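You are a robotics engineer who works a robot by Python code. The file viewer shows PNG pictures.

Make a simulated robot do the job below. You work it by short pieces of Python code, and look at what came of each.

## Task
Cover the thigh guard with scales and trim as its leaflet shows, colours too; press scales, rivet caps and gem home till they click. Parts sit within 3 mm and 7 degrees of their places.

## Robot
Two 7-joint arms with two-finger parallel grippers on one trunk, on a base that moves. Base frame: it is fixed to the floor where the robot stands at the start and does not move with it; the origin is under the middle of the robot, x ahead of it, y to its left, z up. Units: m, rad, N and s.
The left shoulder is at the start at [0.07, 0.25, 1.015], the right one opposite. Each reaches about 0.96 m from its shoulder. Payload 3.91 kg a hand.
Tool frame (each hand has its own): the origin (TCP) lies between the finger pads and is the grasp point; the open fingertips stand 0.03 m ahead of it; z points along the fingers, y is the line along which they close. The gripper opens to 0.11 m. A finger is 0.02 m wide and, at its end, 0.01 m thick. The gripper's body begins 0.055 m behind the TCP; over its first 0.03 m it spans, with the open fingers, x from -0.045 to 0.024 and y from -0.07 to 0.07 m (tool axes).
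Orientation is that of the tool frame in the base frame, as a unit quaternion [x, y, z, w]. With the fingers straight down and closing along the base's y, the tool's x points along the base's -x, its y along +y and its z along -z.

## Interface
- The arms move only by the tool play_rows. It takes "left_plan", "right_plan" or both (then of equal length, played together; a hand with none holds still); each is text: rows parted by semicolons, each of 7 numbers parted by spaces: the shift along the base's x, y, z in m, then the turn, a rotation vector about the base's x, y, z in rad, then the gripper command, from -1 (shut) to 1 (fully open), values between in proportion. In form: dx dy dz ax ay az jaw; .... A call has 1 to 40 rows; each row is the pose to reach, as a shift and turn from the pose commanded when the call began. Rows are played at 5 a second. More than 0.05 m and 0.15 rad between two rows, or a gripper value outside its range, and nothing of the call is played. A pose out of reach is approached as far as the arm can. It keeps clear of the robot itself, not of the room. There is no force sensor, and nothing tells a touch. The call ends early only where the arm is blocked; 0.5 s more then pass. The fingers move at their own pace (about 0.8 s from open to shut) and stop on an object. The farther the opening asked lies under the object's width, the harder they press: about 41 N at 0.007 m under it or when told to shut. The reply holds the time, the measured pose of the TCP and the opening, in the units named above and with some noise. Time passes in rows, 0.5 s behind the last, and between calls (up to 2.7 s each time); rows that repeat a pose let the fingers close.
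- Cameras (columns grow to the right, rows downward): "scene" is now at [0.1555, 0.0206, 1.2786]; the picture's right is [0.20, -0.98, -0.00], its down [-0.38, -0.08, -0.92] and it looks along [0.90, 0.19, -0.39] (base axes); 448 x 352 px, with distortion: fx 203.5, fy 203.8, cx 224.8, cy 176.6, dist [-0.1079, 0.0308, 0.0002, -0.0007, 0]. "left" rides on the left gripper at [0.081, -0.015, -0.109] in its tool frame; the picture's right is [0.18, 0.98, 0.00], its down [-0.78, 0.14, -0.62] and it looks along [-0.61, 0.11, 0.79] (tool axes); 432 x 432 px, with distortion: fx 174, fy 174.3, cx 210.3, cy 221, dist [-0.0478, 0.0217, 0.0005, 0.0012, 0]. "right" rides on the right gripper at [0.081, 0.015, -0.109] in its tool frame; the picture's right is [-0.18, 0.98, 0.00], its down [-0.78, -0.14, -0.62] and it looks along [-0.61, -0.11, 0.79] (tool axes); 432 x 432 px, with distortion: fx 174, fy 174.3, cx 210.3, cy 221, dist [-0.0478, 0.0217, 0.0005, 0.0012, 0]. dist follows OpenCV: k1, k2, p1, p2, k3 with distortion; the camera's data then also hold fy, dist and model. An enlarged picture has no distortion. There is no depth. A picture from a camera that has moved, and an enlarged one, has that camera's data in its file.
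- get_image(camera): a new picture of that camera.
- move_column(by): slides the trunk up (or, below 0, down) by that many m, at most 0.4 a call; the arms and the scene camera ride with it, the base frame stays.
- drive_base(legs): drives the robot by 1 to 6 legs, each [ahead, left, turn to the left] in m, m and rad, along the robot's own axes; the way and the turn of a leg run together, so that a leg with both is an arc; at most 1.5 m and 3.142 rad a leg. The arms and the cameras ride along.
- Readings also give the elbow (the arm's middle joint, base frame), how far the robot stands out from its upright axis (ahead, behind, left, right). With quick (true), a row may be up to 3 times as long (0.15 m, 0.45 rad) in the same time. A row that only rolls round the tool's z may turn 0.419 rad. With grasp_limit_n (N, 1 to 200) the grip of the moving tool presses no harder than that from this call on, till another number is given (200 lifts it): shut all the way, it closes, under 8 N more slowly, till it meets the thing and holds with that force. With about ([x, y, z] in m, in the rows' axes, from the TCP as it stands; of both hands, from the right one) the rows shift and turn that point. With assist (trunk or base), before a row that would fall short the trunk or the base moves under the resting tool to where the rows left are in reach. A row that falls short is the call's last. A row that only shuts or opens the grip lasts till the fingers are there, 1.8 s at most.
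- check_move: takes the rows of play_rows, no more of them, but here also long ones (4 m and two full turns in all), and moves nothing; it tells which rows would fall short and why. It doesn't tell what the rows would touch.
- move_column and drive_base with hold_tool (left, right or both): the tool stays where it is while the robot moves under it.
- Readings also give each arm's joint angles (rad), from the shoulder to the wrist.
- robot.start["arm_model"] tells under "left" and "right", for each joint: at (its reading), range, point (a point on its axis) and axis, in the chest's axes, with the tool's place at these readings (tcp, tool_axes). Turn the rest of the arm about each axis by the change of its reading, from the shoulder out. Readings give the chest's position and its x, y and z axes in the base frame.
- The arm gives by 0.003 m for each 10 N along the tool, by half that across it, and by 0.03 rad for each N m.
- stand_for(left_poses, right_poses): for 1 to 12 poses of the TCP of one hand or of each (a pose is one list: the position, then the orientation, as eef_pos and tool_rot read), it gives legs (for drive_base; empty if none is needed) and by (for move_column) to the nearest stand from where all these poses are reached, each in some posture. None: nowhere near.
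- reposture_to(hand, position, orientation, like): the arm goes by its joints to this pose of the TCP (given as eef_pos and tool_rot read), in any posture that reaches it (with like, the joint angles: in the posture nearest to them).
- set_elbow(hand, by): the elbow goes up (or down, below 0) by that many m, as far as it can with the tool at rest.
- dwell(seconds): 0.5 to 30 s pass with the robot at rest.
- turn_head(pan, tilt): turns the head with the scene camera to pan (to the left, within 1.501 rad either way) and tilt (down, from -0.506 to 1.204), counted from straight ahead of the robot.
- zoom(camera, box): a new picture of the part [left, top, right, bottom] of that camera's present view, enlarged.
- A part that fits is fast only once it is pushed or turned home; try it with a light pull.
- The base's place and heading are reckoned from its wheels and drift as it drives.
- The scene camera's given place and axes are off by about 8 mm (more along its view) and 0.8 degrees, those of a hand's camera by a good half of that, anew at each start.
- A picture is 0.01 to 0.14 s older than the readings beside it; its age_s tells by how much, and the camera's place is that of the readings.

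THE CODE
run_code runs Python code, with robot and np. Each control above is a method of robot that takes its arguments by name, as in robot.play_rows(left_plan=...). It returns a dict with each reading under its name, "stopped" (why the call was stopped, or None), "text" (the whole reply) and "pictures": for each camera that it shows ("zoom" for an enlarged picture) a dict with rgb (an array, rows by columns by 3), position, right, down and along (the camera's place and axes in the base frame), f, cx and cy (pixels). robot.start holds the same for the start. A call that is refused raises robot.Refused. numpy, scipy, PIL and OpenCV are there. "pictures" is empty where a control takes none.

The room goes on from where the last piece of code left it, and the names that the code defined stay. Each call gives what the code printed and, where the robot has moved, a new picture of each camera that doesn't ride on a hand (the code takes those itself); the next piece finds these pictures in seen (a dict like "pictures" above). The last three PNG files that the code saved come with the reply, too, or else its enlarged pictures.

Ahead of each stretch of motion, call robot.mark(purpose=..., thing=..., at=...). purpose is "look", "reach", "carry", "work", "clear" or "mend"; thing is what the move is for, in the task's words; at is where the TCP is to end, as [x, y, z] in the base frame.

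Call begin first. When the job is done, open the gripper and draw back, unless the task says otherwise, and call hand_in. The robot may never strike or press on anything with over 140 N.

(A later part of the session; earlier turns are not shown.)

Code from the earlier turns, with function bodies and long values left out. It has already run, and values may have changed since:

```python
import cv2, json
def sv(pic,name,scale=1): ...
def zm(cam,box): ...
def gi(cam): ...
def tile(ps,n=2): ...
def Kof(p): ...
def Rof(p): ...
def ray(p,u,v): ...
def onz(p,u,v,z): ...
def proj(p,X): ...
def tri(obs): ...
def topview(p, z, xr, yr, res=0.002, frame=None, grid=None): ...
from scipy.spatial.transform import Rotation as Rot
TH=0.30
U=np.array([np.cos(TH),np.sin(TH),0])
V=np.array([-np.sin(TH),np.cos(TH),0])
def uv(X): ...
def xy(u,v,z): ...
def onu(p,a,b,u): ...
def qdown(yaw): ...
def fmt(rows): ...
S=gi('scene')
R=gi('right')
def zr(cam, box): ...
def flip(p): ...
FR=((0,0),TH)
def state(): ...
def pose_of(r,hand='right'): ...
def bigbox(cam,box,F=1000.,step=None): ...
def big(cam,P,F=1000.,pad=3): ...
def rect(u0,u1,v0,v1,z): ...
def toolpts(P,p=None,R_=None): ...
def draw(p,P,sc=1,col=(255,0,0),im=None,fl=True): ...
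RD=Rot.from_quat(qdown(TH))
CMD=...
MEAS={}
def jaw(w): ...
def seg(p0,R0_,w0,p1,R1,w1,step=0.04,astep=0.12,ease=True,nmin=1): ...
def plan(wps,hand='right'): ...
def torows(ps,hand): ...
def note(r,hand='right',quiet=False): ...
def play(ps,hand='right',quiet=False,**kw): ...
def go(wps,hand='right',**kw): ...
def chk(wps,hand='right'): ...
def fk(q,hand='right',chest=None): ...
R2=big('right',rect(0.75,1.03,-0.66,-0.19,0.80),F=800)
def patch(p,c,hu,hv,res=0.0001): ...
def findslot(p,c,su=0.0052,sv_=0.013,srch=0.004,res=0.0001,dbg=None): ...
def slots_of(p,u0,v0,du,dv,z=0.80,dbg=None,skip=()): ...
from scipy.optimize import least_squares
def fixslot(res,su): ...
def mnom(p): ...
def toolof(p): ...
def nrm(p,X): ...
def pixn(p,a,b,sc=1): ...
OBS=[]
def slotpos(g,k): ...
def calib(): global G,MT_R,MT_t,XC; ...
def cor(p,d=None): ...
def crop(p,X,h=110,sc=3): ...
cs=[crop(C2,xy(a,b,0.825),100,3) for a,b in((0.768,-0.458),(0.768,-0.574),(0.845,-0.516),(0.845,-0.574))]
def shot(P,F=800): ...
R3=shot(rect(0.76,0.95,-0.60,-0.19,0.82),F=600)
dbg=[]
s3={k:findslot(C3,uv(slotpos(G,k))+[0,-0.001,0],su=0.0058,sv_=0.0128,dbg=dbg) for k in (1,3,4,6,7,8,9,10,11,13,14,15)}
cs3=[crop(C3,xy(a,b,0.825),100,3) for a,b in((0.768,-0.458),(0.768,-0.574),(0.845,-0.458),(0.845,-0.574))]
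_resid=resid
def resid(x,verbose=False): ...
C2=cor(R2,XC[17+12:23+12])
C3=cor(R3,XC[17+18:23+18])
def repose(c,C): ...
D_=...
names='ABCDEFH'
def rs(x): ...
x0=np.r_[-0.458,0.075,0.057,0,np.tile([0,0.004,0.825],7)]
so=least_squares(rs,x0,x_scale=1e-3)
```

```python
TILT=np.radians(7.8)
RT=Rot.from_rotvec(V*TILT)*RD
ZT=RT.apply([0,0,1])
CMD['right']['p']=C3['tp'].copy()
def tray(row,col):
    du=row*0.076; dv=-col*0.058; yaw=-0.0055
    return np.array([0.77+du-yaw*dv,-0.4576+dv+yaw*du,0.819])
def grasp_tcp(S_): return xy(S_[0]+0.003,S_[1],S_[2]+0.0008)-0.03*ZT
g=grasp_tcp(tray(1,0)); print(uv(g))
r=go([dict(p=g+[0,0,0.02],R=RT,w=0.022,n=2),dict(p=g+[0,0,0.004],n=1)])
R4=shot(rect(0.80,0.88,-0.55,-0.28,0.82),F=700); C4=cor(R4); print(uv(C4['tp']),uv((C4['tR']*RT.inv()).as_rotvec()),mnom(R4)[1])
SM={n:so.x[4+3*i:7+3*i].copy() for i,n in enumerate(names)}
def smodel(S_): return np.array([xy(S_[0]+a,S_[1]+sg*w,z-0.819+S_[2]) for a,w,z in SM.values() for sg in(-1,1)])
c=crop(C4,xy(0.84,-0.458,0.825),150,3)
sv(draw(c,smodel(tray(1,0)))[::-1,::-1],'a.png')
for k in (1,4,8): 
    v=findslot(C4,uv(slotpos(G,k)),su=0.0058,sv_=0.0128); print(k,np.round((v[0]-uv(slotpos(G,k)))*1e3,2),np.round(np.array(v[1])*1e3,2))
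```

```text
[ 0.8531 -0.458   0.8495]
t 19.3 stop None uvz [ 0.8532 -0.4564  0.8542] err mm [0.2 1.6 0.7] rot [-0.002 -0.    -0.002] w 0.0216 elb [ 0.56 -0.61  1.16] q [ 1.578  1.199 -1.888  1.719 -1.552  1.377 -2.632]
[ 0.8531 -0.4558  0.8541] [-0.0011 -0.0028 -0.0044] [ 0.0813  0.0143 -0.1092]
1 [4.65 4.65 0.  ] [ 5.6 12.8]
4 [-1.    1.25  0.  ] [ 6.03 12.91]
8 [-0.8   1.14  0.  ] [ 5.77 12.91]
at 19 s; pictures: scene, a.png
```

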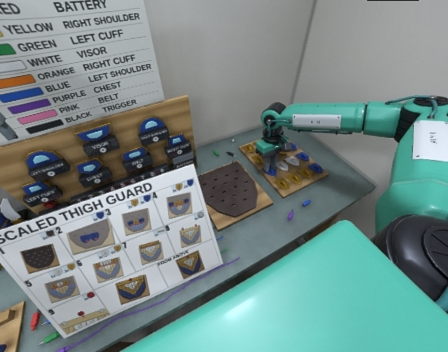

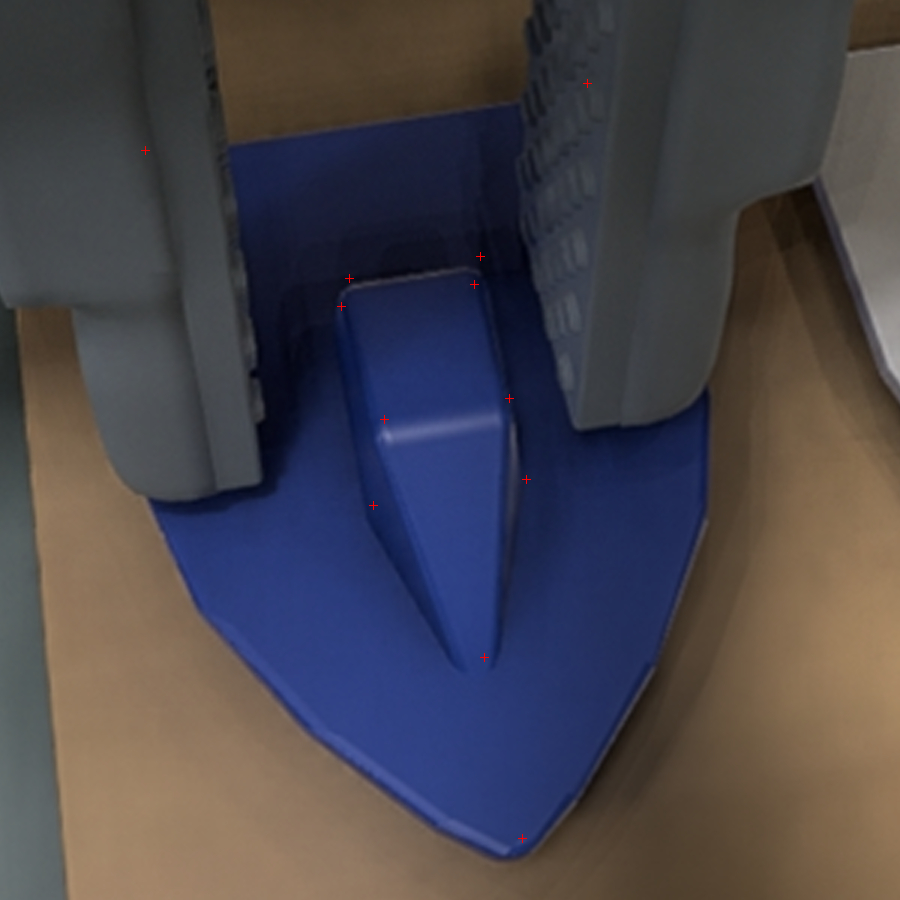

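```python
def remap_pts(p,P):
    q=proj(p,P.reshape(-1,3)).reshape(P.shape[0],P.shape[1],2).astype(np.float32)
    return cv2.remap(np.asarray(p['rgb']),q[...,0],q[...,1],cv2.INTER_CUBIC)
SLOPE=np.tan(TILT)
def platez(a): return 0.0002-SLOPE*a   # plate top relative to S
def plateview(p,S_,res=0.0001):
    a=np.arange(0.034,-0.040,-res); b=np.arange(0.028,-0.028,-res); A_,B_=np.meshgrid(a,b,indexing='ij')
    P=(S_[0]+A_)[...,None]*U+(S_[1]+B_)[...,None]*V+(S_[2]+platez(A_))[...,None]*np.array([0,0,1.])
    im=remap_pts(p,P).copy()
    for g_ in range(40,740,50): im[g_,::4]=(255,0,0)
    for g_ in range(30,560,50): im[::4,g_]=(255,0,0)
    return im
sv(np.hstack([plateview(C3,tray(0,0)),plateview(C3,tray(1,1))]),'a.png',1.2)
```

```text
at 19 s; pictures: a.png
```

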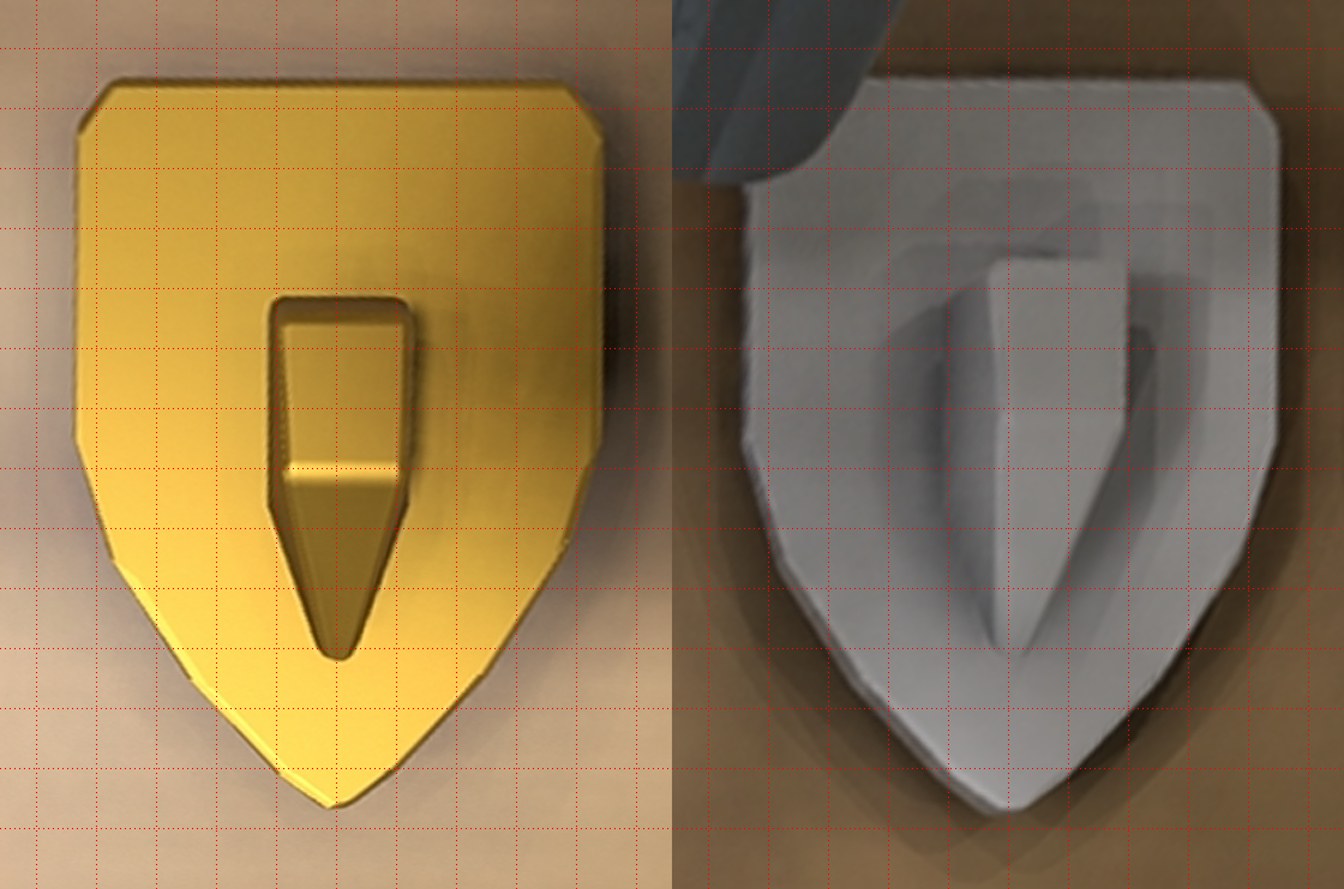

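```python
half=np.array([(27.4,19.0),(22.75,21.95),(-2.8,21.95),(-12.5,18.8),(-22.5,12.3),(-30.3,4.8),(-33.3,0.8)])*1e-3
OUT=np.vstack([half,half[::-1]*[1,-1]])
def samples(poly,ds=0.0015):
    P=[];N=[];c=poly.mean(0)
    for i in range(len(poly)):
        a,b=poly[i],poly[(i+1)%len(poly)]; L_=np.linalg.norm(b-a); n=int(L_/ds)
        if n<1: continue
        t=(b-a)/L_; nn=np.array([t[1],-t[0]]); nn*=np.sign(nn@((a+b)/2-c))
        for s in (np.arange(n)+0.5)/n: P.append(a+s*(b-a)); N.append(nn)
    return np.array(P),np.array(N)
SP,SN=samples(OUT)
RF=Rot.from_rotvec([0,0,TH])
def occluded(C,X,w):
    o=C['tR'].inv().apply(C['position']-C['tp']); Xt=C['tR'].inv().apply(X-C['tp'])
    occ=np.zeros(len(X),bool)
    for t in np.linspace(0.3,1,70):
        q=o+(Xt-o)*t; ax,ay,z=abs(q[:,0]),abs(q[:,1]),q[:,2]
        occ|=(ax<0.012)&(ay>w/2-0.001)&(ay<w/2+0.0125)&(z<0.032)
        occ|=(ax<0.015)&(ay>w/2-0.001)&(ay<w/2+0.022)&(z<0.016)
        occ|=(q[:,0]<0.026)&(q[:,0]>-0.045)&(ay<0.075)&(z<-0.053)
    return occ
def feat(p):
    im=cv2.GaussianBlur(np.asarray(p['rgb']).astype(np.float32),(0,0),0.8)+6
    l=np.log(im); m=l.mean(2)
    return np.dstack([l[...,0]-l[...,2],1.5*(l[...,1]-m),0.45*m])
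def fit_scale(C,S0,R0_=None,w=None,dofs=(0,1,2,5),show=None,srch=(0.003,0.0015,0.0008),mask=None,prior=None):
    # S0: world position of the scale's origin; R0_: its orientation (bench frame = RF)
    R0_=RF if R0_ is None else R0_; w=MEAS['right']['w'] if w is None else w
    F_=C.setdefault('feat',feat(C)); x=np.zeros(6); dofs=list(dofs)
    prior=np.array([.003,.003,.002,.03,.03,.03]) if prior is None else np.array(prior)
    def world(x,L_): return S0+RF.apply(x[:3])+(R0_*Rot.from_rotvec(x[3:])).apply(L_)
    L0=np.c_[SP,platez(SP[:,0])]; N3=np.c_[SN,-SLOPE*SN[:,0]]
    vis=np.einsum('ij,ij->i',R0_.apply(np.c_[SN,SLOPE*0*SN[:,0]]),C['position']-world(x,L0))/np.linalg.norm(C['position']-S0)
    L0[:,2]-=np.where(vis>0.05,0.0017,0.0004)
    for sr in srch:
        X=world(x,L0); q=proj(C,X); qn=proj(C,world(x,L0+N3*0.001)); tg=proj(C,world(x,L0+np.c_[-SN[:,1],SN[:,0],SLOPE*SN[:,1]]*0.001))-q
        n=np.c_[tg[:,1],-tg[:,0]]; n/=np.linalg.norm(n,axis=1)[:,None]; n*=np.sign(((qn-q)*n).sum(1))[:,None]
        ppm=C['f']/np.linalg.norm(C['position']-S0); ts=np.arange(-sr*ppm,sr*ppm+.01,0.5)
        Q=(q[:,None]+n[:,None]*ts[None,:,None]).astype(np.float32)
        pr=cv2.remap(F_,Q[...,0],Q[...,1],cv2.INTER_LINEAR)
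        g=np.linalg.norm(np.gradient(pr,axis=1),axis=2); k=g.argmax(1); gm=g.max(1)
        ok=~occluded(C,X,w)&(gm>0.012)&(k>0)&(k<len(ts)-1)&(Q.min((1,2))>2)&(Q[...,0].max(1)<F_.shape[1]-2)&(Q[...,1].max(1)<F_.shape[0]-2)
        if mask is not None: ok&=mask(SP)
        e=q+n*ts[k][:,None]
        def f_(y):
            xx=x.copy(); xx[dofs]=y
            return np.r_[((proj(C,world(xx,L0))-e)*n).sum(1)[ok]/ppm/0.0002,y/prior[dofs]]
        s_=least_squares(f_,x[dofs],x_scale=1e-3,loss='cauchy'); x[dofs]=s_.x
    rr=s_.fun[:ok.sum()]*0.2
    if show is not None:
        c=crop(C,S0+RF.apply([-0.003,0,0]),int(0.036*ppm),3); im=c['rgb'].copy()
        for p_,o_ in zip(proj(c,world(x,L0)),ok): cv2.circle(im,(int(round(p_[0])),int(round(p_[1]))),2,(255,0,0) if o_ else (90,90,90),-1)
        show.append(cv2.resize(im[::-1,::-1],(600,600),interpolation=cv2.INTER_AREA))
    return S0+RF.apply(x[:3]),R0_*Rot.from_rotvec(x[3:]),x,(int((abs(rr)<0.3).sum()),int(ok.sum()),round(float(np.median(abs(rr))),3))
sh=[]
for C,w,rc in((C3,.026,(0,0)),(C3,.026,(1,0)),(C3,.026,(1,1)),(C3,.026,(1,2)),(C2,.03,(1,0)),(C4,.0216,(1,0))):
    o=fit_scale(C,xy(*tray(*rc)),w=w,show=sh,dofs=(0,1,5)); print(rc,np.round(o[2]*1e3,2),o[3],np.round(fit_scale(C,xy(*tray(*rc)),w=w)[2]*1e3,2))
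sv(tile(sh,3),'a.png',0.75)
```

```text
(0, 0) [-0.13 -0.05  0.    0.    0.   -8.48] (97, 107, 0.073) [-0.11 -0.03  0.48  0.    0.   -9.18]
(1, 0) [  0.01  -0.35   0.     0.     0.   -13.14] (95, 98, 0.104) [ -0.28  -0.33   0.78   0.     0.   -14.16]
(1, 1) [-0.77 -0.13  0.    0.    0.   -4.07] (53, 59, 0.08) [ -1.62   1.06   4.07   0.     0.   -13.87]
(1, 2) [  0.19   0.43   0.     0.     0.   -30.46] (60, 64, 0.188) [ -1.91   2.48   4.42   0.     0.   -18.41]
(1, 0) [-0.17 -0.19  0.    0.    0.   -6.56] (70, 97, 0.105) [-1.7   0.38  3.65  0.    0.   -4.2 ]
(1, 0) [-1.05  0.54  0.    0.    0.   -7.4 ] (53, 56, 0.079) [-1.15  0.56  0.48  0.    0.   -8.83]
at 19 s; pictures: a.png
```

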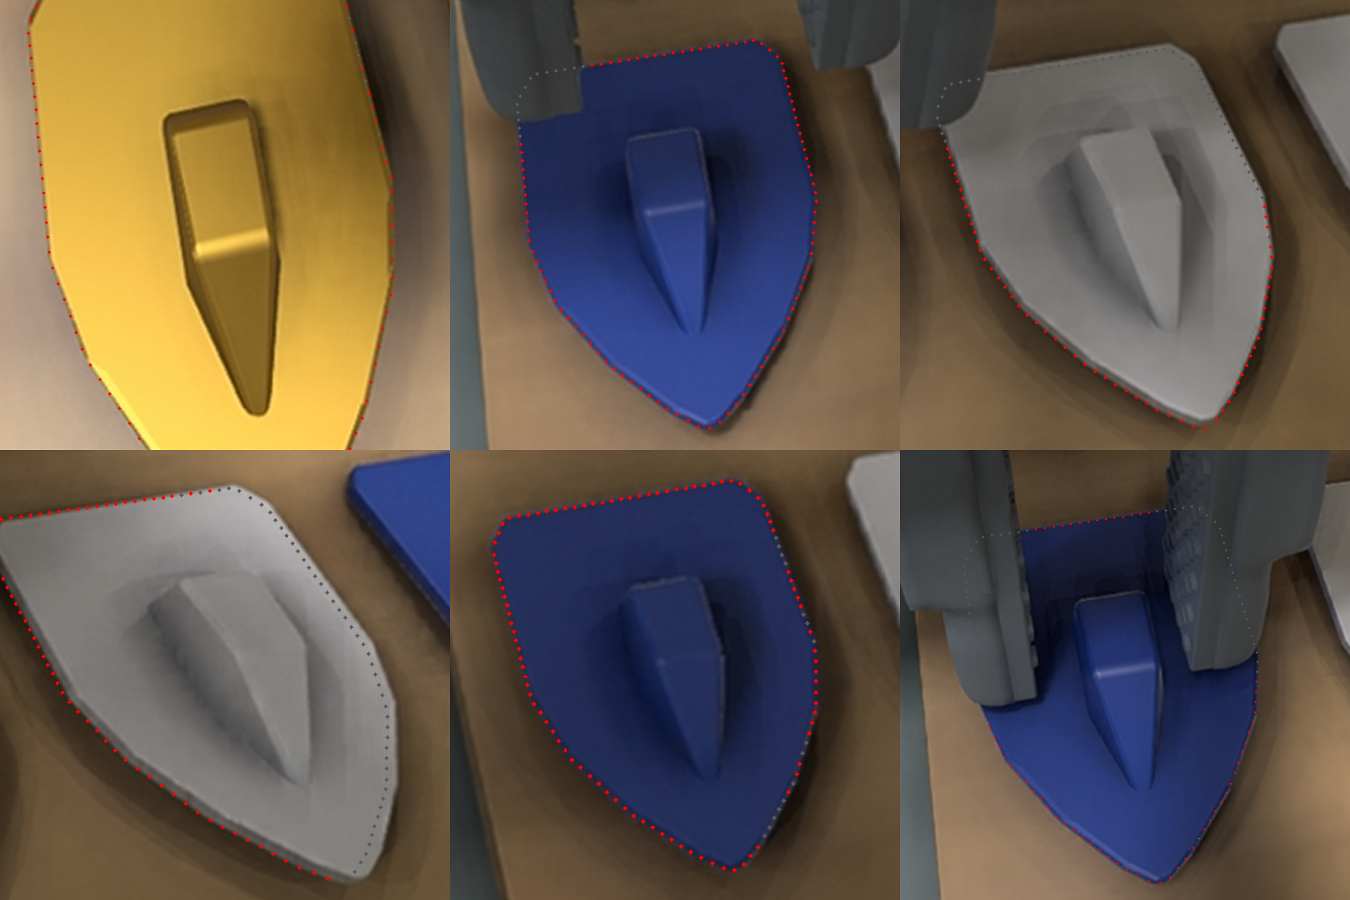

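```python
import inspect
THK=[0.0017]
def fit_scale(C,S0,R0_=None,w=None,dofs=(0,1,2,5),show=None,srch=(0.003,0.0015,0.0008),mask=None,prior=None):
    R0_=RF if R0_ is None else R0_; w=MEAS['right']['w'] if w is None else w
    if 'feat' not in C: C['feat']=feat(C)
    F_=C['feat']; x=np.zeros(6); dofs=list(dofs)
    prior=np.array([.003,.003,.002,.03,.03,.03]) if prior is None else np.array(prior)
    def world(x,L_): return S0+RF.apply(x[:3])+(R0_*Rot.from_rotvec(x[3:])).apply(L_)
    L0=np.c_[SP,platez(SP[:,0])]; N3=np.c_[SN,-SLOPE*SN[:,0]]
    vis=np.einsum('ij,ij->i',R0_.apply(N3),C['position']-world(x,L0))/np.linalg.norm(C['position']-S0)
    dep=np.where(vis>0.0,THK[0],0.0004); L0=L0-dep[:,None]*np.array([np.sin(TILT),0,np.cos(TILT)])
    for sr in srch:
        X=world(x,L0); q=proj(C,X); qn=proj(C,world(x,L0+N3*0.001)); tg=proj(C,world(x,L0+np.c_[-SN[:,1],SN[:,0],SLOPE*SN[:,1]]*0.001))-q
        n=np.c_[tg[:,1],-tg[:,0]]; n/=np.linalg.norm(n,axis=1)[:,None]; n*=np.sign(((qn-q)*n).sum(1))[:,None]
        ppm=C['f']/np.linalg.norm(C['position']-S0); ts=np.arange(-sr*ppm,sr*ppm+.01,0.5)
        Q=(q[:,None]+n[:,None]*ts[None,:,None]).astype(np.float32)
        pr=cv2.remap(F_,Q[...,0],Q[...,1],cv2.INTER_LINEAR)
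        g=np.linalg.norm(np.gradient(pr,axis=1),axis=2); k=g.argmax(1); gm=g.max(1)
        ok=~occluded(C,X,w)&(gm>0.012)&(k>0)&(k<len(ts)-1)&(Q.min((1,2))>2)&(Q[...,0].max(1)<F_.shape[1]-2)&(Q[...,1].max(1)<F_.shape[0]-2)
        if mask is not None: ok&=mask(SP)
        e=q+n*ts[k][:,None]
        def f_(y):
            xx=x.copy(); xx[dofs]=y
            return np.r_[((proj(C,world(xx,L0))-e)*n).sum(1)[ok]/ppm/0.0002,y/prior[dofs]]
        s_=least_squares(f_,x[dofs],x_scale=1e-3,loss='cauchy'); x[dofs]=s_.x
    rr=s_.fun[:ok.sum()]*0.2
    if show is not None:
        c=crop(C,S0+RF.apply([-0.003,0,0]),int(0.040*ppm),3); im=c['rgb'].copy()
        for p_,o_ in zip(proj(c,world(x,L0)),ok): cv2.circle(im,(int(round(p_[0])),int(round(p_[1]))),2,(255,0,0) if o_ else (90,90,90),-1)
        show.append(cv2.resize(im[::-1,::-1],(600,600),interpolation=cv2.INTER_AREA))
    return S0+RF.apply(x[:3]),R0_*Rot.from_rotvec(x[3:]),x,(int((abs(rr)<0.3).sum()),int(ok.sum()),round(float(np.median(abs(rr))),3))
for t in (0.002,0.0025,0.003,0.0035):
    THK[0]=t; print(t)
    for C,w,rc in((C3,.026,(1,1)),(C3,.026,(1,2)),(C3,.026,(1,0)),(C2,.03,(1,3)),(C4,.0216,(1,0))):
        o=fit_scale(C,xy(*tray(*rc)),w=w); print('  ',rc,np.round(o[2]*1e3,2),o[3])
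THK[0]=0.003
o=fit_scale(C4,xy(*tray(1,0)),w=.0216,dofs=(0,1,5))
d=grasp_tcp(uv(o[0]))-C4['tp']; print('correction',uv(d)*1e3)
g=CMD['right']['p']+d
r=go([dict(p=g,n=2),dict(w=0.0,n=1)],grasp_limit_n=200)
R5=shot(rect(0.80,0.88,-0.49,-0.43,0.82),F=700); C5=cor(R5)
sh=[]; o=fit_scale(C5,xy(*tray(1,0)),show=sh); print(uv(C5['tp']),np.round(o[2]*1e3,2),o[3],'in tool',C5['tR'].inv().apply(o[0]-C5['tp'])*1e3)
sv(sh[0],'a.png',1.3)
```

```text
0.002
   (1, 1) [ -1.23   0.79   3.49   0.     0.   -12.6 ] (82, 84, 0.089)
   (1, 2) [ -1.42   1.88   3.66   0.     0.   -14.47] (109, 112, 0.08)
   (1, 0) [  0.13  -0.35   0.22   0.     0.   -14.49] (97, 98, 0.096)
   (1, 3) [ -0.3   -0.09   0.4    0.     0.   -13.21] (89, 99, 0.114)
   (1, 0) [-0.85  0.48  0.03  0.    0.   -6.3 ] (53, 57, 0.037)
0.0025
   (1, 1) [ -0.86   0.41   2.7    0.     0.   -10.45] (84, 84, 0.064)
   (1, 2) [-0.94  1.11  2.75  0.    0.   -9.72] (110, 111, 0.041)
   (1, 0) [  0.38  -0.43  -0.25   0.     0.   -13.62] (95, 98, 0.097)
   (1, 3) [ 0.6  -1.86 -1.68  0.    0.   -8.75] (90, 96, 0.062)
   (1, 0) [-0.68  0.42 -0.3   0.    0.   -6.43] (53, 57, 0.061)
0.003
   (1, 1) [-0.55  0.11  2.1   0.    0.   -5.05] (83, 83, 0.078)
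   (1, 2) [-0.45  0.29  1.76  0.    0.   -7.09] (108, 110, 0.024)
   (1, 0) [  0.66  -0.47  -0.62   0.     0.   -15.51] (90, 98, 0.133)
   (1, 3) [ 1.41 -3.36 -3.42  0.    0.   -6.09] (89, 97, 0.027)
   (1, 0) [-0.52  0.37 -0.58  0.    0.   -6.05] (53, 57, 0.085)
0.0035
   (1, 1) [-0.2  -0.24  1.43  0.    0.   -0.86] (82, 84, 0.056)
   (1, 2) [ 0.03 -0.47  0.82  0.    0.   -5.84] (108, 109, 0.027)
   (1, 0) [  0.98  -0.61  -1.3    0.     0.   -17.95] (83, 96, 0.103)
   (1, 3) [ 2.07 -4.64 -5.01  0.    0.   -3.37] (87, 95, 0.031)
   (1, 0) [-0.35  0.26 -0.9   0.    0.   -7.65] (54, 58, 0.069)
correction [-0.6985 -1.7769 -4.5688]
t 20.4 stop None uvz [ 0.8539 -0.4582  0.8486] err mm [ 1.6  1.6 -0.4] rot [-0.001  0.002  0.   ] w 0.0106 elb [ 0.56 -0.61  1.16] q [ 1.569  1.201 -1.89   1.716 -1.553  1.368 -2.635]
[ 0.852  -0.4558  0.8487] [-0.52  1.94 -2.47  0.    0.   -3.37] (41, 50, 0.128) in tool [ 2.1747 -0.2679 32.7892]
at 20 s; pictures: scene, a.png
```

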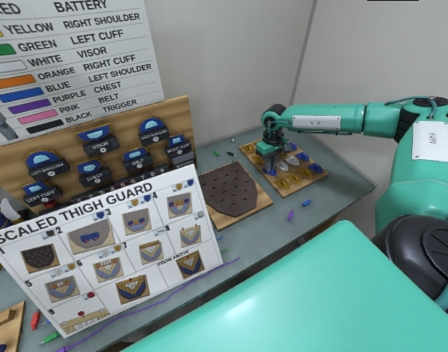

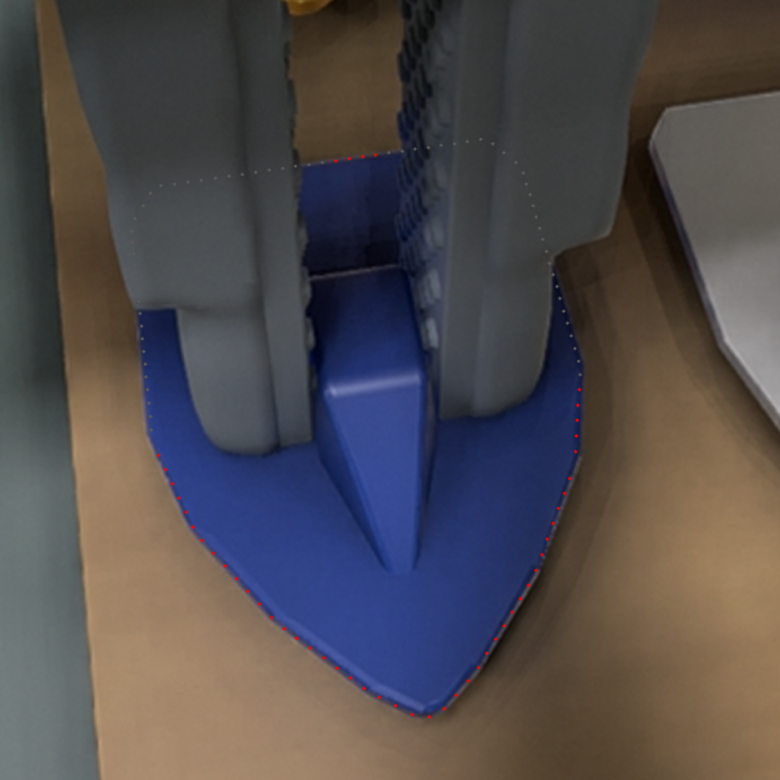

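```python
robot.mark(purpose='carry',thing='blue scale',at=list(xy(0.766,-0.25,0.86)))
c0=CMD['right']['p'].copy()
r=go([dict(p=c0+[0,0,0.012],n=1),dict(p=c0+xy(-0.0,0.035,0.045),n=2)])
R6=shot(rect(0.76,0.93,-0.54,-0.29,0.82)+[CMD['right']['p']+xy(a,b,-0.03) for a in(-.045,.03) for b in(-.03,.03)],F=700); C6=cor(R6)
print(uv(C6['tp']))
sv(flip(C6),'a.png',1); 
sv(topview(C6,0.8125,(0.72,0.96),(-0.56,-0.28),0.0003,frame=FR,grid=0.02),'b.png')
```

```text
t 21.4 stop None uvz [ 0.8542 -0.4196  0.8954] err mm [1.8 5.2 1.4] rot [-0.004 -0.    -0.   ] w 0.0106 elb [ 0.57 -0.61  1.17] q [ 1.648  1.175 -1.871  1.791 -1.517  1.452 -2.541]
[ 0.8552 -0.4192  0.8943]
at 21 s; pictures: scene, a.png, b.png
```

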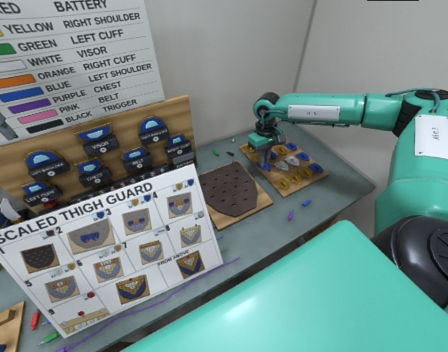

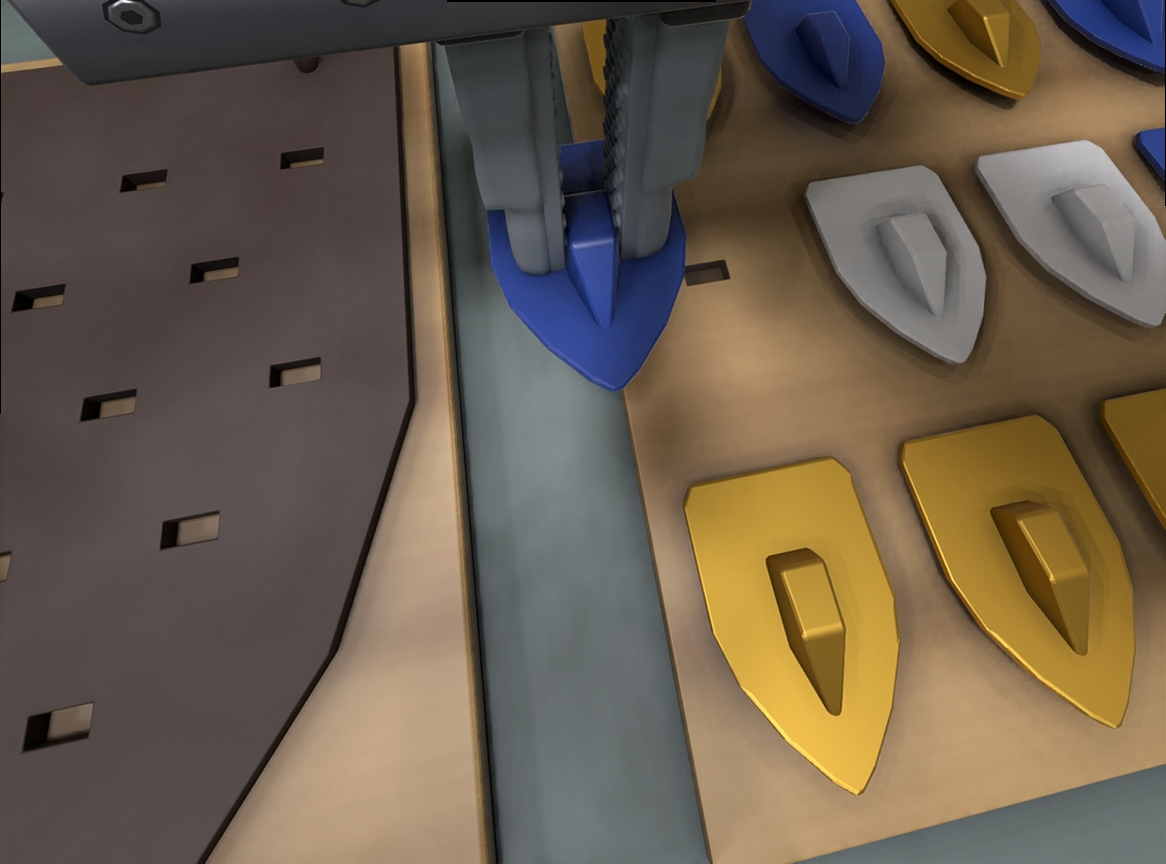

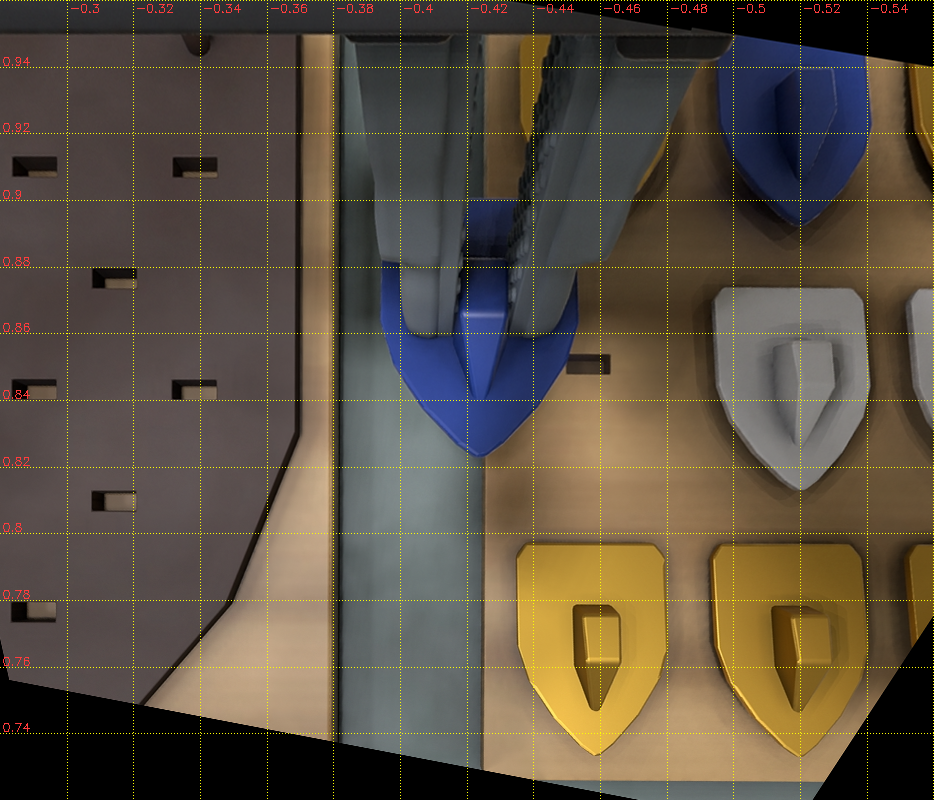

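```python
R7=shot(rect(0.76,0.93,-0.54,-0.29,0.82)+[CMD['right']['p']+xy(a,b,-0.03) for a in(-.045,.03) for b in(-.03,.03)],F=700); C7=cor(R7)
print(uv(C6['tp']),uv(C7['tp']),uv(CMD['right']['p']))
def slots_seen(C,ks=range(16),w=None,dbg=None,held=None):
    w=MEAS['right']['w'] if w is None else w; out={}
    H,W=C['rgb'].shape[:2]
    for k in ks:
        X=slotpos(G,k); cs_=np.array([X+xy(a,b,0) for a in(-.008,0,.008) for b in(-.012,0,.012)]); q=proj(C,cs_)
        if q.min()<2 or q[:,0].max()>W-3 or q[:,1].max()>H-3 or occluded(C,cs_,w).any(): continue
        if (C['rgb'][q[:,1].astype(int),q[:,0].astype(int)].sum(1)==0).any(): continue
        if held is not None:
            poly=proj(C,held[0]+held[1].apply(np.c_[OUT,platez(OUT[:,0])])).astype(np.float32)
            if any(cv2.pointPolygonTest(poly,(float(a),float(b)),False)>=0 for a,b in q): continue
        v=findslot(C,uv(X),su=0.0058,sv_=0.0128,dbg=dbg)
        if abs(v[1][1]-0.0128)<0.0006 and v[2]>0.3 and abs(v[1][0]-0.0058)<0.002: out[k]=nrm(C,xy(*fixslot(v,0.0058)))[0]
    return out
def pnp(C,ob,pts=None,sp=0.0012,sr=0.002):
    X=np.array([slotpos(G,k) if pts is None else pts[k] for k in ob]); n=np.array(list(ob.values()))
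    def f_(d):
        tR=Rot.from_rotvec(d[3:])*C['tR']; c=(tR*MT_R).inv().apply(X-(C['tp']+d[:3]+tR.apply(MT_t)))
        return np.r_[((c[:,:2]/c[:,2:]-n)*c[:,2:]).ravel()/0.0001,d[:3]/sp,d[3:]/sr]
    s_=least_squares(f_,np.zeros(6),x_scale=1e-3,loss='soft_l1'); return s_.x,np.sqrt((s_.fun[:-6]**2).mean())*0.1
for Rr,C in((R6,C6),(R7,C7)):
    ob=slots_seen(C); d,e=pnp(C,ob); print(list(ob),np.round(d*1e3,2),e,uv(C['tp']+d[:3]), uv((Rot.from_rotvec(d[3:])*C['tR']*RT.inv()).as_rotvec()))
```

```text
[ 0.8552 -0.4192  0.8943] [ 0.8552 -0.4192  0.8943] [ 0.8524 -0.4248  0.894 ]
[4, 7, 8, 11, 14, 15] [ 0.5  -1.21  0.18  0.62 -0.78 -0.62] 0.04649847528850578 [ 0.8553 -0.4205  0.8944] [-0.0019 -0.0014 -0.0037]
[4, 7, 8, 11, 14, 15] [ 0.49 -1.21  0.16  0.64 -0.84 -0.68] 0.04737355705658846 [ 0.8553 -0.4205  0.8944] [-0.0019 -0.0014 -0.0037]
at 21 s; pictures: 166_zoom.png, 167_zoom.png, 168_zoom.png
```

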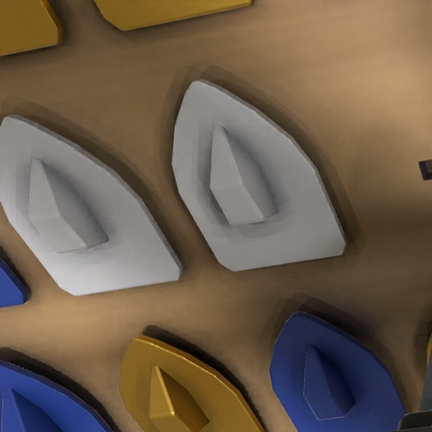

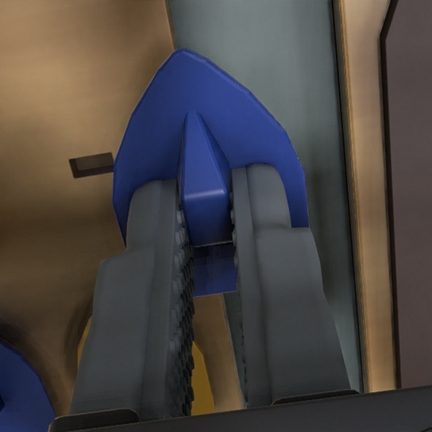

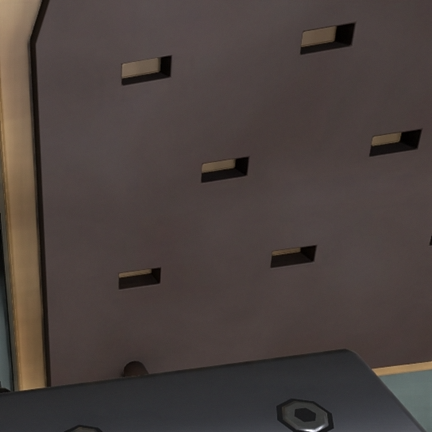

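```python
CR=cor(R)
def unflip(a,b,sc=2,W=432): return (W-1-((a+.5)/sc-.5),W-1-((b+.5)/sc-.5))
BR=uv(onz(CR,*unflip(316,775),0.806)); print('leaflet BR',BR)
o,d=ray(CR,*unflip(246,601)); print('TR',uv(o+d*(BR[1]-o@V)/(d@V)))
print('TR tri',uv(tri([(CR,*unflip(246,601)),(S,432/3,526/3)])[0]))
def feat2(p): return cv2.GaussianBlur(np.asarray(p['rgb']).astype(np.float32),(0,0),0.7)
def edgefind(C,q,n,rad):
    if 'feat' not in C: C['feat']=feat(C); 
    if 'feat2' not in C: C['feat2']=feat2(C)
    F_=C['feat']; ts=np.arange(-rad,rad+.01,0.5)
    Q=(q[:,None]+n[:,None]*ts[None,:,None]).astype(np.float32)
    g=np.linalg.norm(np.gradient(cv2.remap(F_,Q[...,0],Q[...,1],cv2.INTER_LINEAR),axis=1),axis=2); k=g.argmax(1); gm=g.max(1)
    ok=(gm>0.012)&(k>0)&(k<len(ts)-1)&(Q.min((1,2))>2)&(Q[...,0].max(1)<F_.shape[1]-2)&(Q[...,1].max(1)<F_.shape[0]-2)
    e=q+n*ts[k][:,None]; t2=np.arange(-2,2.01,0.25)
    Q=(e[:,None]+n[:,None]*t2[None,:,None]).astype(np.float32)
    g=np.linalg.norm(np.gradient(cv2.remap(C['feat2'],Q[...,0],Q[...,1],cv2.INTER_CUBIC),axis=1),axis=2)**4
    return e+n*((g*t2).sum(1)/np.maximum(g.sum(1),1e-9))[:,None],ok
def fit_scale(C,S0,R0_=None,w=None,dofs=(0,1,2,5),show=None,srch=(0.003,0.0015,0.0008),mask=None,prior=None):
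    R0_=RF if R0_ is None else R0_; w=MEAS['right']['w'] if w is None else w
    x=np.zeros(6); dofs=list(dofs)
    prior=np.array([.003,.003,.002,.03,.03,.03]) if prior is None else np.array(prior)
    def world(x,L_): return S0+RF.apply(x[:3])+(R0_*Rot.from_rotvec(x[3:])).apply(L_)
    L0=np.c_[SP,platez(SP[:,0])]; N3=np.c_[SN,-SLOPE*SN[:,0]]
    vis=np.einsum('ij,ij->i',R0_.apply(N3),C['position']-world(x,L0))/np.linalg.norm(C['position']-S0)
    dep=np.where(vis>0.0,THK[0],0.0004); L0=L0-dep[:,None]*np.array([np.sin(TILT),0,np.cos(TILT)])
    for sr in srch:
        X=world(x,L0); q=proj(C,X); qn=proj(C,world(x,L0+N3*0.001)); tg=proj(C,world(x,L0+np.c_[-SN[:,1],SN[:,0],SLOPE*SN[:,1]]*0.001))-q
        n=np.c_[tg[:,1],-tg[:,0]]; n/=np.linalg.norm(n,axis=1)[:,None]; n*=np.sign(((qn-q)*n).sum(1))[:,None]
        ppm=C['f']/np.linalg.norm(C['position']-S0)
        e,ok=edgefind(C,q,n,sr*ppm); ok&=~occluded(C,X,w)
        if mask is not None: ok&=mask(SP)
        def f_(y):
            xx=x.copy(); xx[dofs]=y
            return np.r_[((proj(C,world(xx,L0))-e)*n).sum(1)[ok]/ppm/0.0002,y/prior[dofs]]
        s_=least_squares(f_,x[dofs],x_scale=1e-3,loss='cauchy'); x[dofs]=s_.x
    rr=s_.fun[:ok.sum()]*0.2
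    if show is not None:
        c=crop(C,S0+RF.apply([-0.003,0,0]),int(0.040*ppm),3); im=c['rgb'].copy()
        for p_,o_ in zip(proj(c,world(x,L0)),ok): cv2.circle(im,(int(round(p_[0])),int(round(p_[1]))),2,(255,0,0) if o_ else (90,90,90),-1)
        show.append(cv2.resize(im[::-1,::-1],(600,600),interpolation=cv2.INTER_AREA))
    return S0+RF.apply(x[:3]),R0_*Rot.from_rotvec(x[3:]),x,(int((abs(rr)<0.3).sum()),int(ok.sum()),round(float(np.median(abs(rr))),3))
ob=slots_seen(C7); d,e=pnp(C7,ob); C7=cor(R7,d)
# nominal pose of a held scale in the tool frame
HS0=RT.inv().apply(xy(*tray(1,0))-grasp_tcp(tray(1,0))); HR0=RT.inv()*RF; print(HS0)
for t in (0.002,0.0025,0.003):
    THK[0]=t; print(t)
    for C,w,rc in((C3,.026,(0,0)),(C3,.026,(0,1)),(C3,.026,(1,2)),(C3,.026,(1,0)),(C2,.03,(1,3)),(C7,.0106,(0,0)),(C7,.0106,(0,1)),(C7,.0106,(1,1))):
        o=fit_scale(C,xy(*tray(*rc)),w=w); print('  ',rc,np.round(o[2]*1e3,2),o[3])
    o=fit_scale(C7,C7['tp']+C7['tR'].apply(HS0),C7['tR']*HR0); print('  held',np.round(o[2]*1e3,2),o[3])
```

```text
leaflet BR [ 0.6257 -0.1342  0.806 ]
TR [ 0.7801 -0.1342  1.0495]
TR tri [ 0.7792 -0.1357  1.0527]
[0.0029 0.     0.0312]
0.002
   (0, 0) [  0.03  -0.15  -1.35   0.     0.   -11.01] (90, 99, 0.096)
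   (0, 1) [ 0.09 -1.21 -2.23  0.    0.   -5.09] (73, 84, 0.196)
   (1, 2) [ -0.81   0.81   1.99   0.     0.   -13.42] (105, 106, 0.059)
   (1, 0) [ 0.23 -0.31  0.    0.    0.   -6.96] (93, 98, 0.088)
   (1, 3) [ 0.66 -1.83 -1.34  0.    0.   -6.15] (77, 92, 0.041)
   (0, 0) [-0.34 -0.56 -3.24  0.    0.   -5.88] (87, 101, 0.09)
   (0, 1) [ 0.02 -1.63 -2.83  0.    0.   -8.4 ] (83, 98, 0.137)
   (1, 1) [ -0.49   0.78   0.99   0.     0.   -13.98] (110, 111, 0.056)
  held [ -0.11  -0.14  -0.51   0.     0.   -10.28] (48, 52, 0.085)
0.0025
   (0, 0) [  0.03  -0.15  -1.34   0.     0.   -10.98] (91, 98, 0.089)
   (0, 1) [ 0.13 -1.34 -2.4   0.    0.   -7.58] (73, 88, 0.147)
   (1, 2) [ -0.32   0.01   1.04   0.     0.   -10.75] (107, 108, 0.05)
   (1, 0) [ 0.5  -0.34 -0.41  0.    0.   -9.02] (93, 98, 0.115)
   (1, 3) [ 0.99 -2.45 -2.08  0.    0.   -4.75] (77, 93, 0.063)
   (0, 0) [-0.33 -0.64 -3.42  0.    0.   -7.36] (89, 97, 0.099)
   (0, 1) [ 0.01 -1.98 -3.33  0.    0.   -8.55] (80, 101, 0.165)
   (1, 1) [ -0.2    0.24   0.24   0.     0.   -11.68] (109, 111, 0.043)
  held [ 0.06 -0.2  -0.78  0.    0.   -9.7 ] (48, 52, 0.098)
0.003
   (0, 0) [  0.03  -0.15  -1.38   0.     0.   -11.06] (91, 102, 0.086)
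   (0, 1) [ 0.2  -1.62 -3.01  0.    0.   -5.86] (65, 82, 0.176)
   (1, 2) [ 0.23 -0.84 -0.02  0.    0.   -9.13] (102, 105, 0.03)
   (1, 0) [ 0.73 -0.4  -0.85  0.    0.   -9.35] (91, 98, 0.132)
   (1, 3) [ 1.45 -3.34 -3.13  0.    0.   -2.87] (79, 97, 0.07)
   (0, 0) [-0.41 -0.76 -3.7   0.    0.   -6.78] (85, 99, 0.098)
   (0, 1) [ 0.05 -3.02 -4.81  0.    0.   -1.81] (79, 93, 0.13)
   (1, 1) [  0.12  -0.36  -0.59   0.     0.   -10.47] (107, 108, 0.043)
  held [-0.19  0.02  2.49  0.    0.   -9.87] (45, 46, 0.04)
at 21 s; pictures: none, as the robot has not moved
```

```python
THK[0]=0.0025
def smooth(pts,R1=None,w1=None,hand='right',vmax=0.04,nmin=3,rad=0.03,wspan=(0,1),rspan=(0,1),amax=0.11):
    # rounded polyline from the commanded pose through pts, eased at both ends
    c=CMD[hand]; P=[c['p']]+[np.array(p,float) for p in pts]; D=[P[0]]
    for i in range(1,len(P)-1):
        a,b,d=P[i-1],P[i],P[i+1]; la,ld=np.linalg.norm(b-a),np.linalg.norm(d-b)
        ra=min(rad,la*(0.5 if i>1 else 0.6)); rd=min(rad,ld*(0.5 if i<len(P)-2 else 0.6))
        p0=b+(a-b)*ra/la; p2=b+(d-b)*rd/ld
        D+=[(1-t)**2*p0+2*t*(1-t)*b+t*t*p2 for t in np.linspace(0,1,12)]
    D=np.array(D+[P[-1]]); s=np.r_[0,np.cumsum(np.linalg.norm(np.diff(D,axis=0),axis=1))]; Lh=s[-1]
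    R1=c['R'] if R1 is None else R1; w1=c['w'] if w1 is None else w1
    rv=(R1*c['R'].inv()).as_rotvec()
    n=max(nmin,int(np.ceil(1.5*Lh/vmax))+1,int(np.ceil(1.5*np.linalg.norm(rv)/amax/(rspan[1]-rspan[0]))))
    out=[]
    for t in np.arange(1,n+1)/n:
        e=3*t*t-2*t**3
        p=np.array([np.interp(e*Lh,s,D[:,k]) for k in range(3)])
        fr=np.clip((e-rspan[0])/(rspan[1]-rspan[0]),0,1); fw=np.clip((t-wspan[0])/(wspan[1]-wspan[0]),0,1)
        out.append((p,Rot.from_rotvec(rv*fr)*c['R'],c['w']+fw*(w1-c['w'])))
    return out
v=findslot(C7,(0.8505,-0.4575,0.8125),su=0.0058,sv_=0.0128); print(v); TS7=nrm(C7,xy(*v[0]))[0]
TAB=np.array([0.0045,0,-0.0065])
def place_tcp(k,h): return slotpos(G,k)-RF.apply(TAB)+[0,0,h]-RT.apply(HS0)
CMD['right']['p']=C7['tp']-xy(0.0015,0.002,0)
h=place_tcp(0,0.012); print(uv(h))
robot.mark(purpose='carry',thing='blue scale',at=list(place_tcp(0,0)))
r=play(smooth([h+[0,0,0.022],h]))
def shot_at(extra=[],F=600,du=(-0.06,0.07),dv=0.09):
    t=uv(CMD['right']['p']); return shot(rect(t[0]+du[0],t[0]+du[1],t[1]-dv,t[1]+dv,0.821)+list(extra),F=F)
R8=shot_at([xy(0.85,-0.48,0.8125),xy(0.83,-0.47,0.8125),xy(0.87,-0.47,0.8125)]); C8=cor(R8)
held=(C8['tp']+C8['tR'].apply(HS0),C8['tR']*HR0)
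ob=slots_seen(C8,held=held); d,e=pnp(C8,ob); C8=cor(R8,d); print(list(ob),np.round(d*1e3,2),e,'true',uv(C8['tp']),'err',uv(C8['tp']-CMD['right']['p'])*1e3)
sh=[];o=fit_scale(C8,C8['tp']+C8['tR'].apply(HS0),C8['tR']*HR0,dofs=(0,1,5),show=sh); print('held',np.round(o[2]*1e3,2),o[3])
sv(flip(C8),'a.png')
sv(topview(C8,0.8125,(0.83,0.87),(-0.49,-0.43),0.0001,frame=FR,grid=0.01),'b.png')
```

```text
(array([ 0.8511, -0.4576,  0.8125]), (np.float64(0.00611165991127491), np.float64(0.013280018666386605)), 0.5069653086618661)
[ 0.78   -0.2502  0.8704]
t 23.7 stop None uvz [ 0.781  -0.2481  0.8703] err mm [ 1.   2.1 -0.1] rot [-0.001  0.002  0.   ] w 0.0 elb [ 0.64 -0.57  1.16] q [ 1.592  0.963 -1.892  2.107 -1.595  1.361 -2.009]
[1, 4] [ 1.98 -0.41 -1.43  0.22  0.33 -0.25] 0.05096171159704158 true [ 0.782  -0.2483  0.8697] err [ 1.9794  1.944  -0.6843]
numpy/_core/fromnumeric.py:3860: RuntimeWarning: Mean of empty slice.
  return _methods._mean(a, axis=axis, dtype=dtype,
numpy/_core/_methods.py:144: RuntimeWarning: invalid value encountered in scalar divide
  ret = ret.dtype.type(ret / rcount)
held [0. 0. 0. 0. 0. 0.] (0, 0, nan)
at 24 s; pictures: scene, a.png, b.png
```

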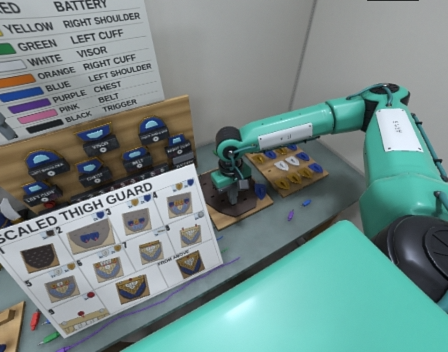

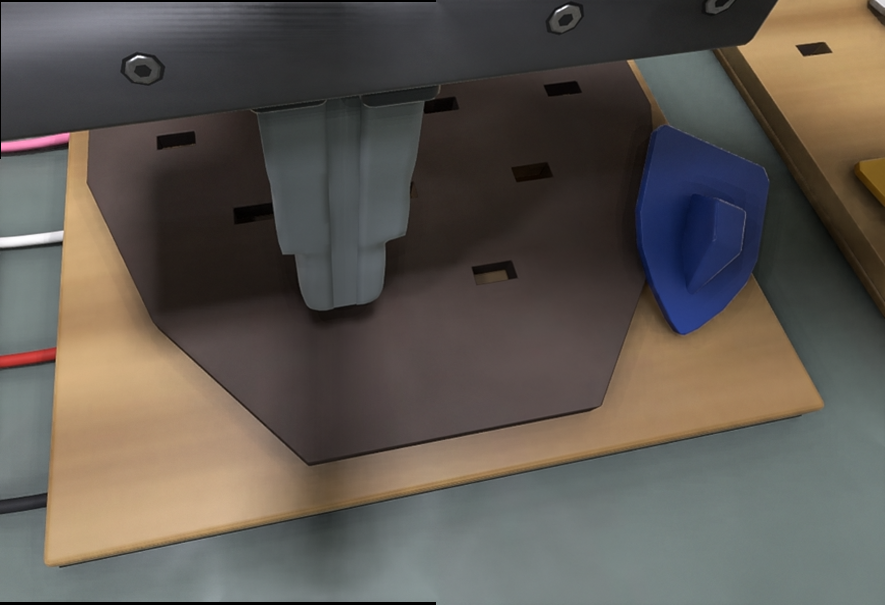

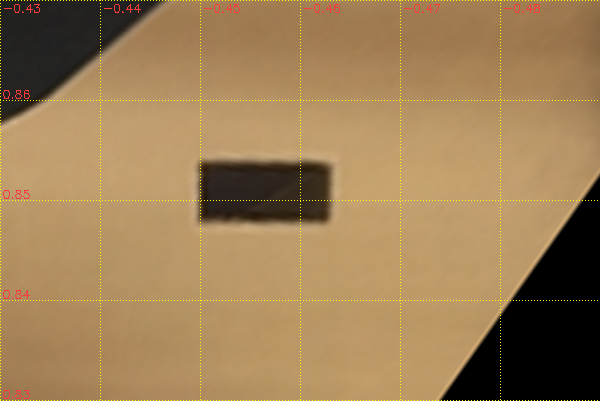

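```python
def handview(C,F=1500,hw=330,at=(0.003,0,0.031)):
    c=MT_R.inv().apply(np.array(at)-MT_t); n=c[:2]/c[2]
    s=C['f']/F; M=np.array([[s,0,C['cx']+C['f']*n[0]-hw*s],[0,s,C['cy']+C['f']*n[1]-hw*s]])
    return np.ascontiguousarray(cv2.warpAffine(np.asarray(C['rgb']),M,(2*hw,2*hw),flags=cv2.INTER_CUBIC|cv2.WARP_INVERSE_MAP)[::-1,::-1])
a,b=handview(C5),handview(C7)
def br(x,k=1.6): return np.clip(x*k,0,255).astype(np.uint8)
im=np.hstack([br(a),br(b)]); im[::40,::3]=(255,0,0)
sv(im,'a.png')
print(MEAS['r']['text'])
```

```text
time: 23.7
left_eef_pos: [0.7778, 0.4744, 1.2145]
left_tool_rot: [-0.149, 0.989, 0.0, -0.002]
left_grip_width: 0.1098
left_joint angles: [2.033, 0.756, -1.555, 1.695, 1.955, -1.85, 0.998]
left_elbow: [0.4931, 0.6881, 1.2985]
right_eef_pos: [0.8194, -0.0062, 0.8703]
right_tool_rot: [-0.149, 0.986, -0.011, -0.068]
right_grip_width: 0.0
right_joint angles: [1.592, 0.963, -1.892, 2.107, -1.595, 1.361, -2.009]
right_elbow: [0.784, -0.3527, 1.1635]
right joints allow a turn about the tool's z of: [4.887, -0.873]
trunk travel left (down, up): [-0.597, 0.343]
robot x, y, heading: [0.3188, 0.0981, 0.296]
stands out: [0.609, 0.29, 0.582, 0.645]
chest position: [0.3185, 0.0996, 1.1622]
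chest axes: [[0.9557, 0.2945, -0.0037], [-0.2945, 0.9557, 0.0002], [0.0036, 0.0009, 1.0]]
head pan, tilt: [-0.501, 0.852]
at 24 s; pictures: a.png
```

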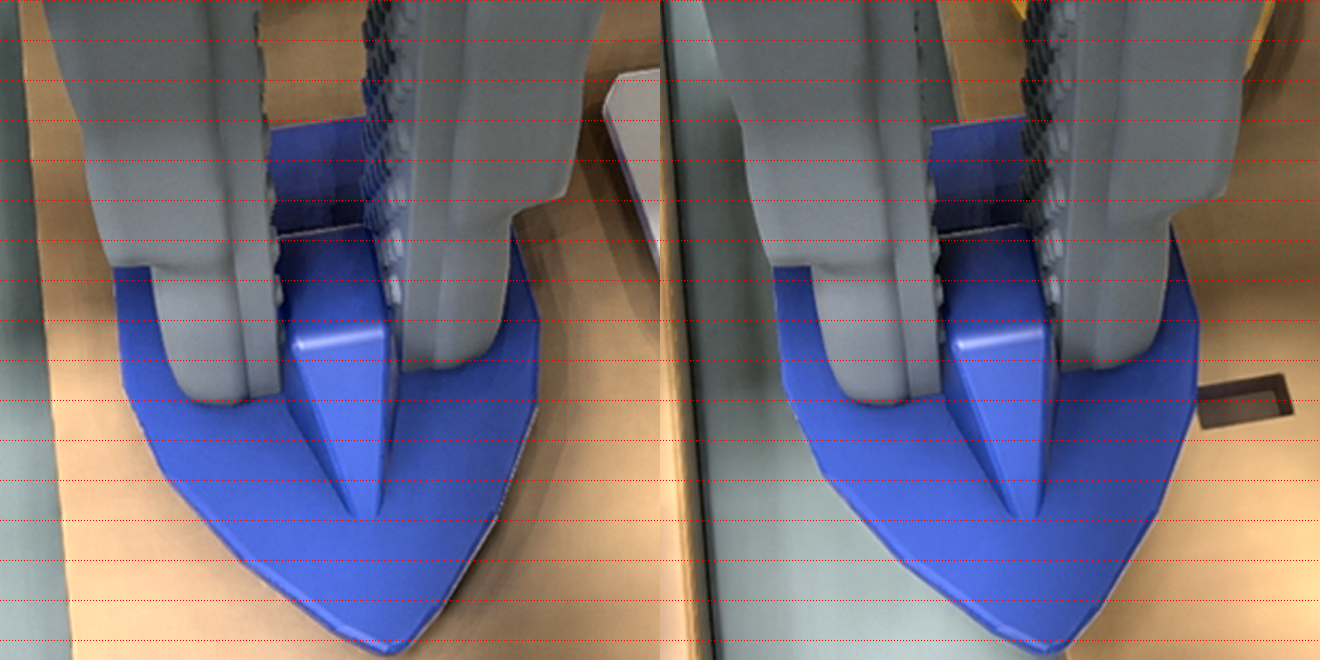

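```python
R9=shot(rect(0.75,0.83,-0.40,-0.33,0.825),F=1000); C9=cor(R9,d)
S9=big('scene',rect(0.72,0.96,-0.46,-0.18,0.82),F=1200)
c9=crop(C9,xy(0.79,-0.362,0.825),220,2); s9=crop(S9,xy(0.79,-0.355,0.81),90,5)
sv(br(c9['rgb'],1.8),'a.png'); sv(br(s9['rgb'],1.5),'b.png'); sv(S9,'c.png',1.5)
```

```text
at 24 s; pictures: a.png, b.png, c.png
```

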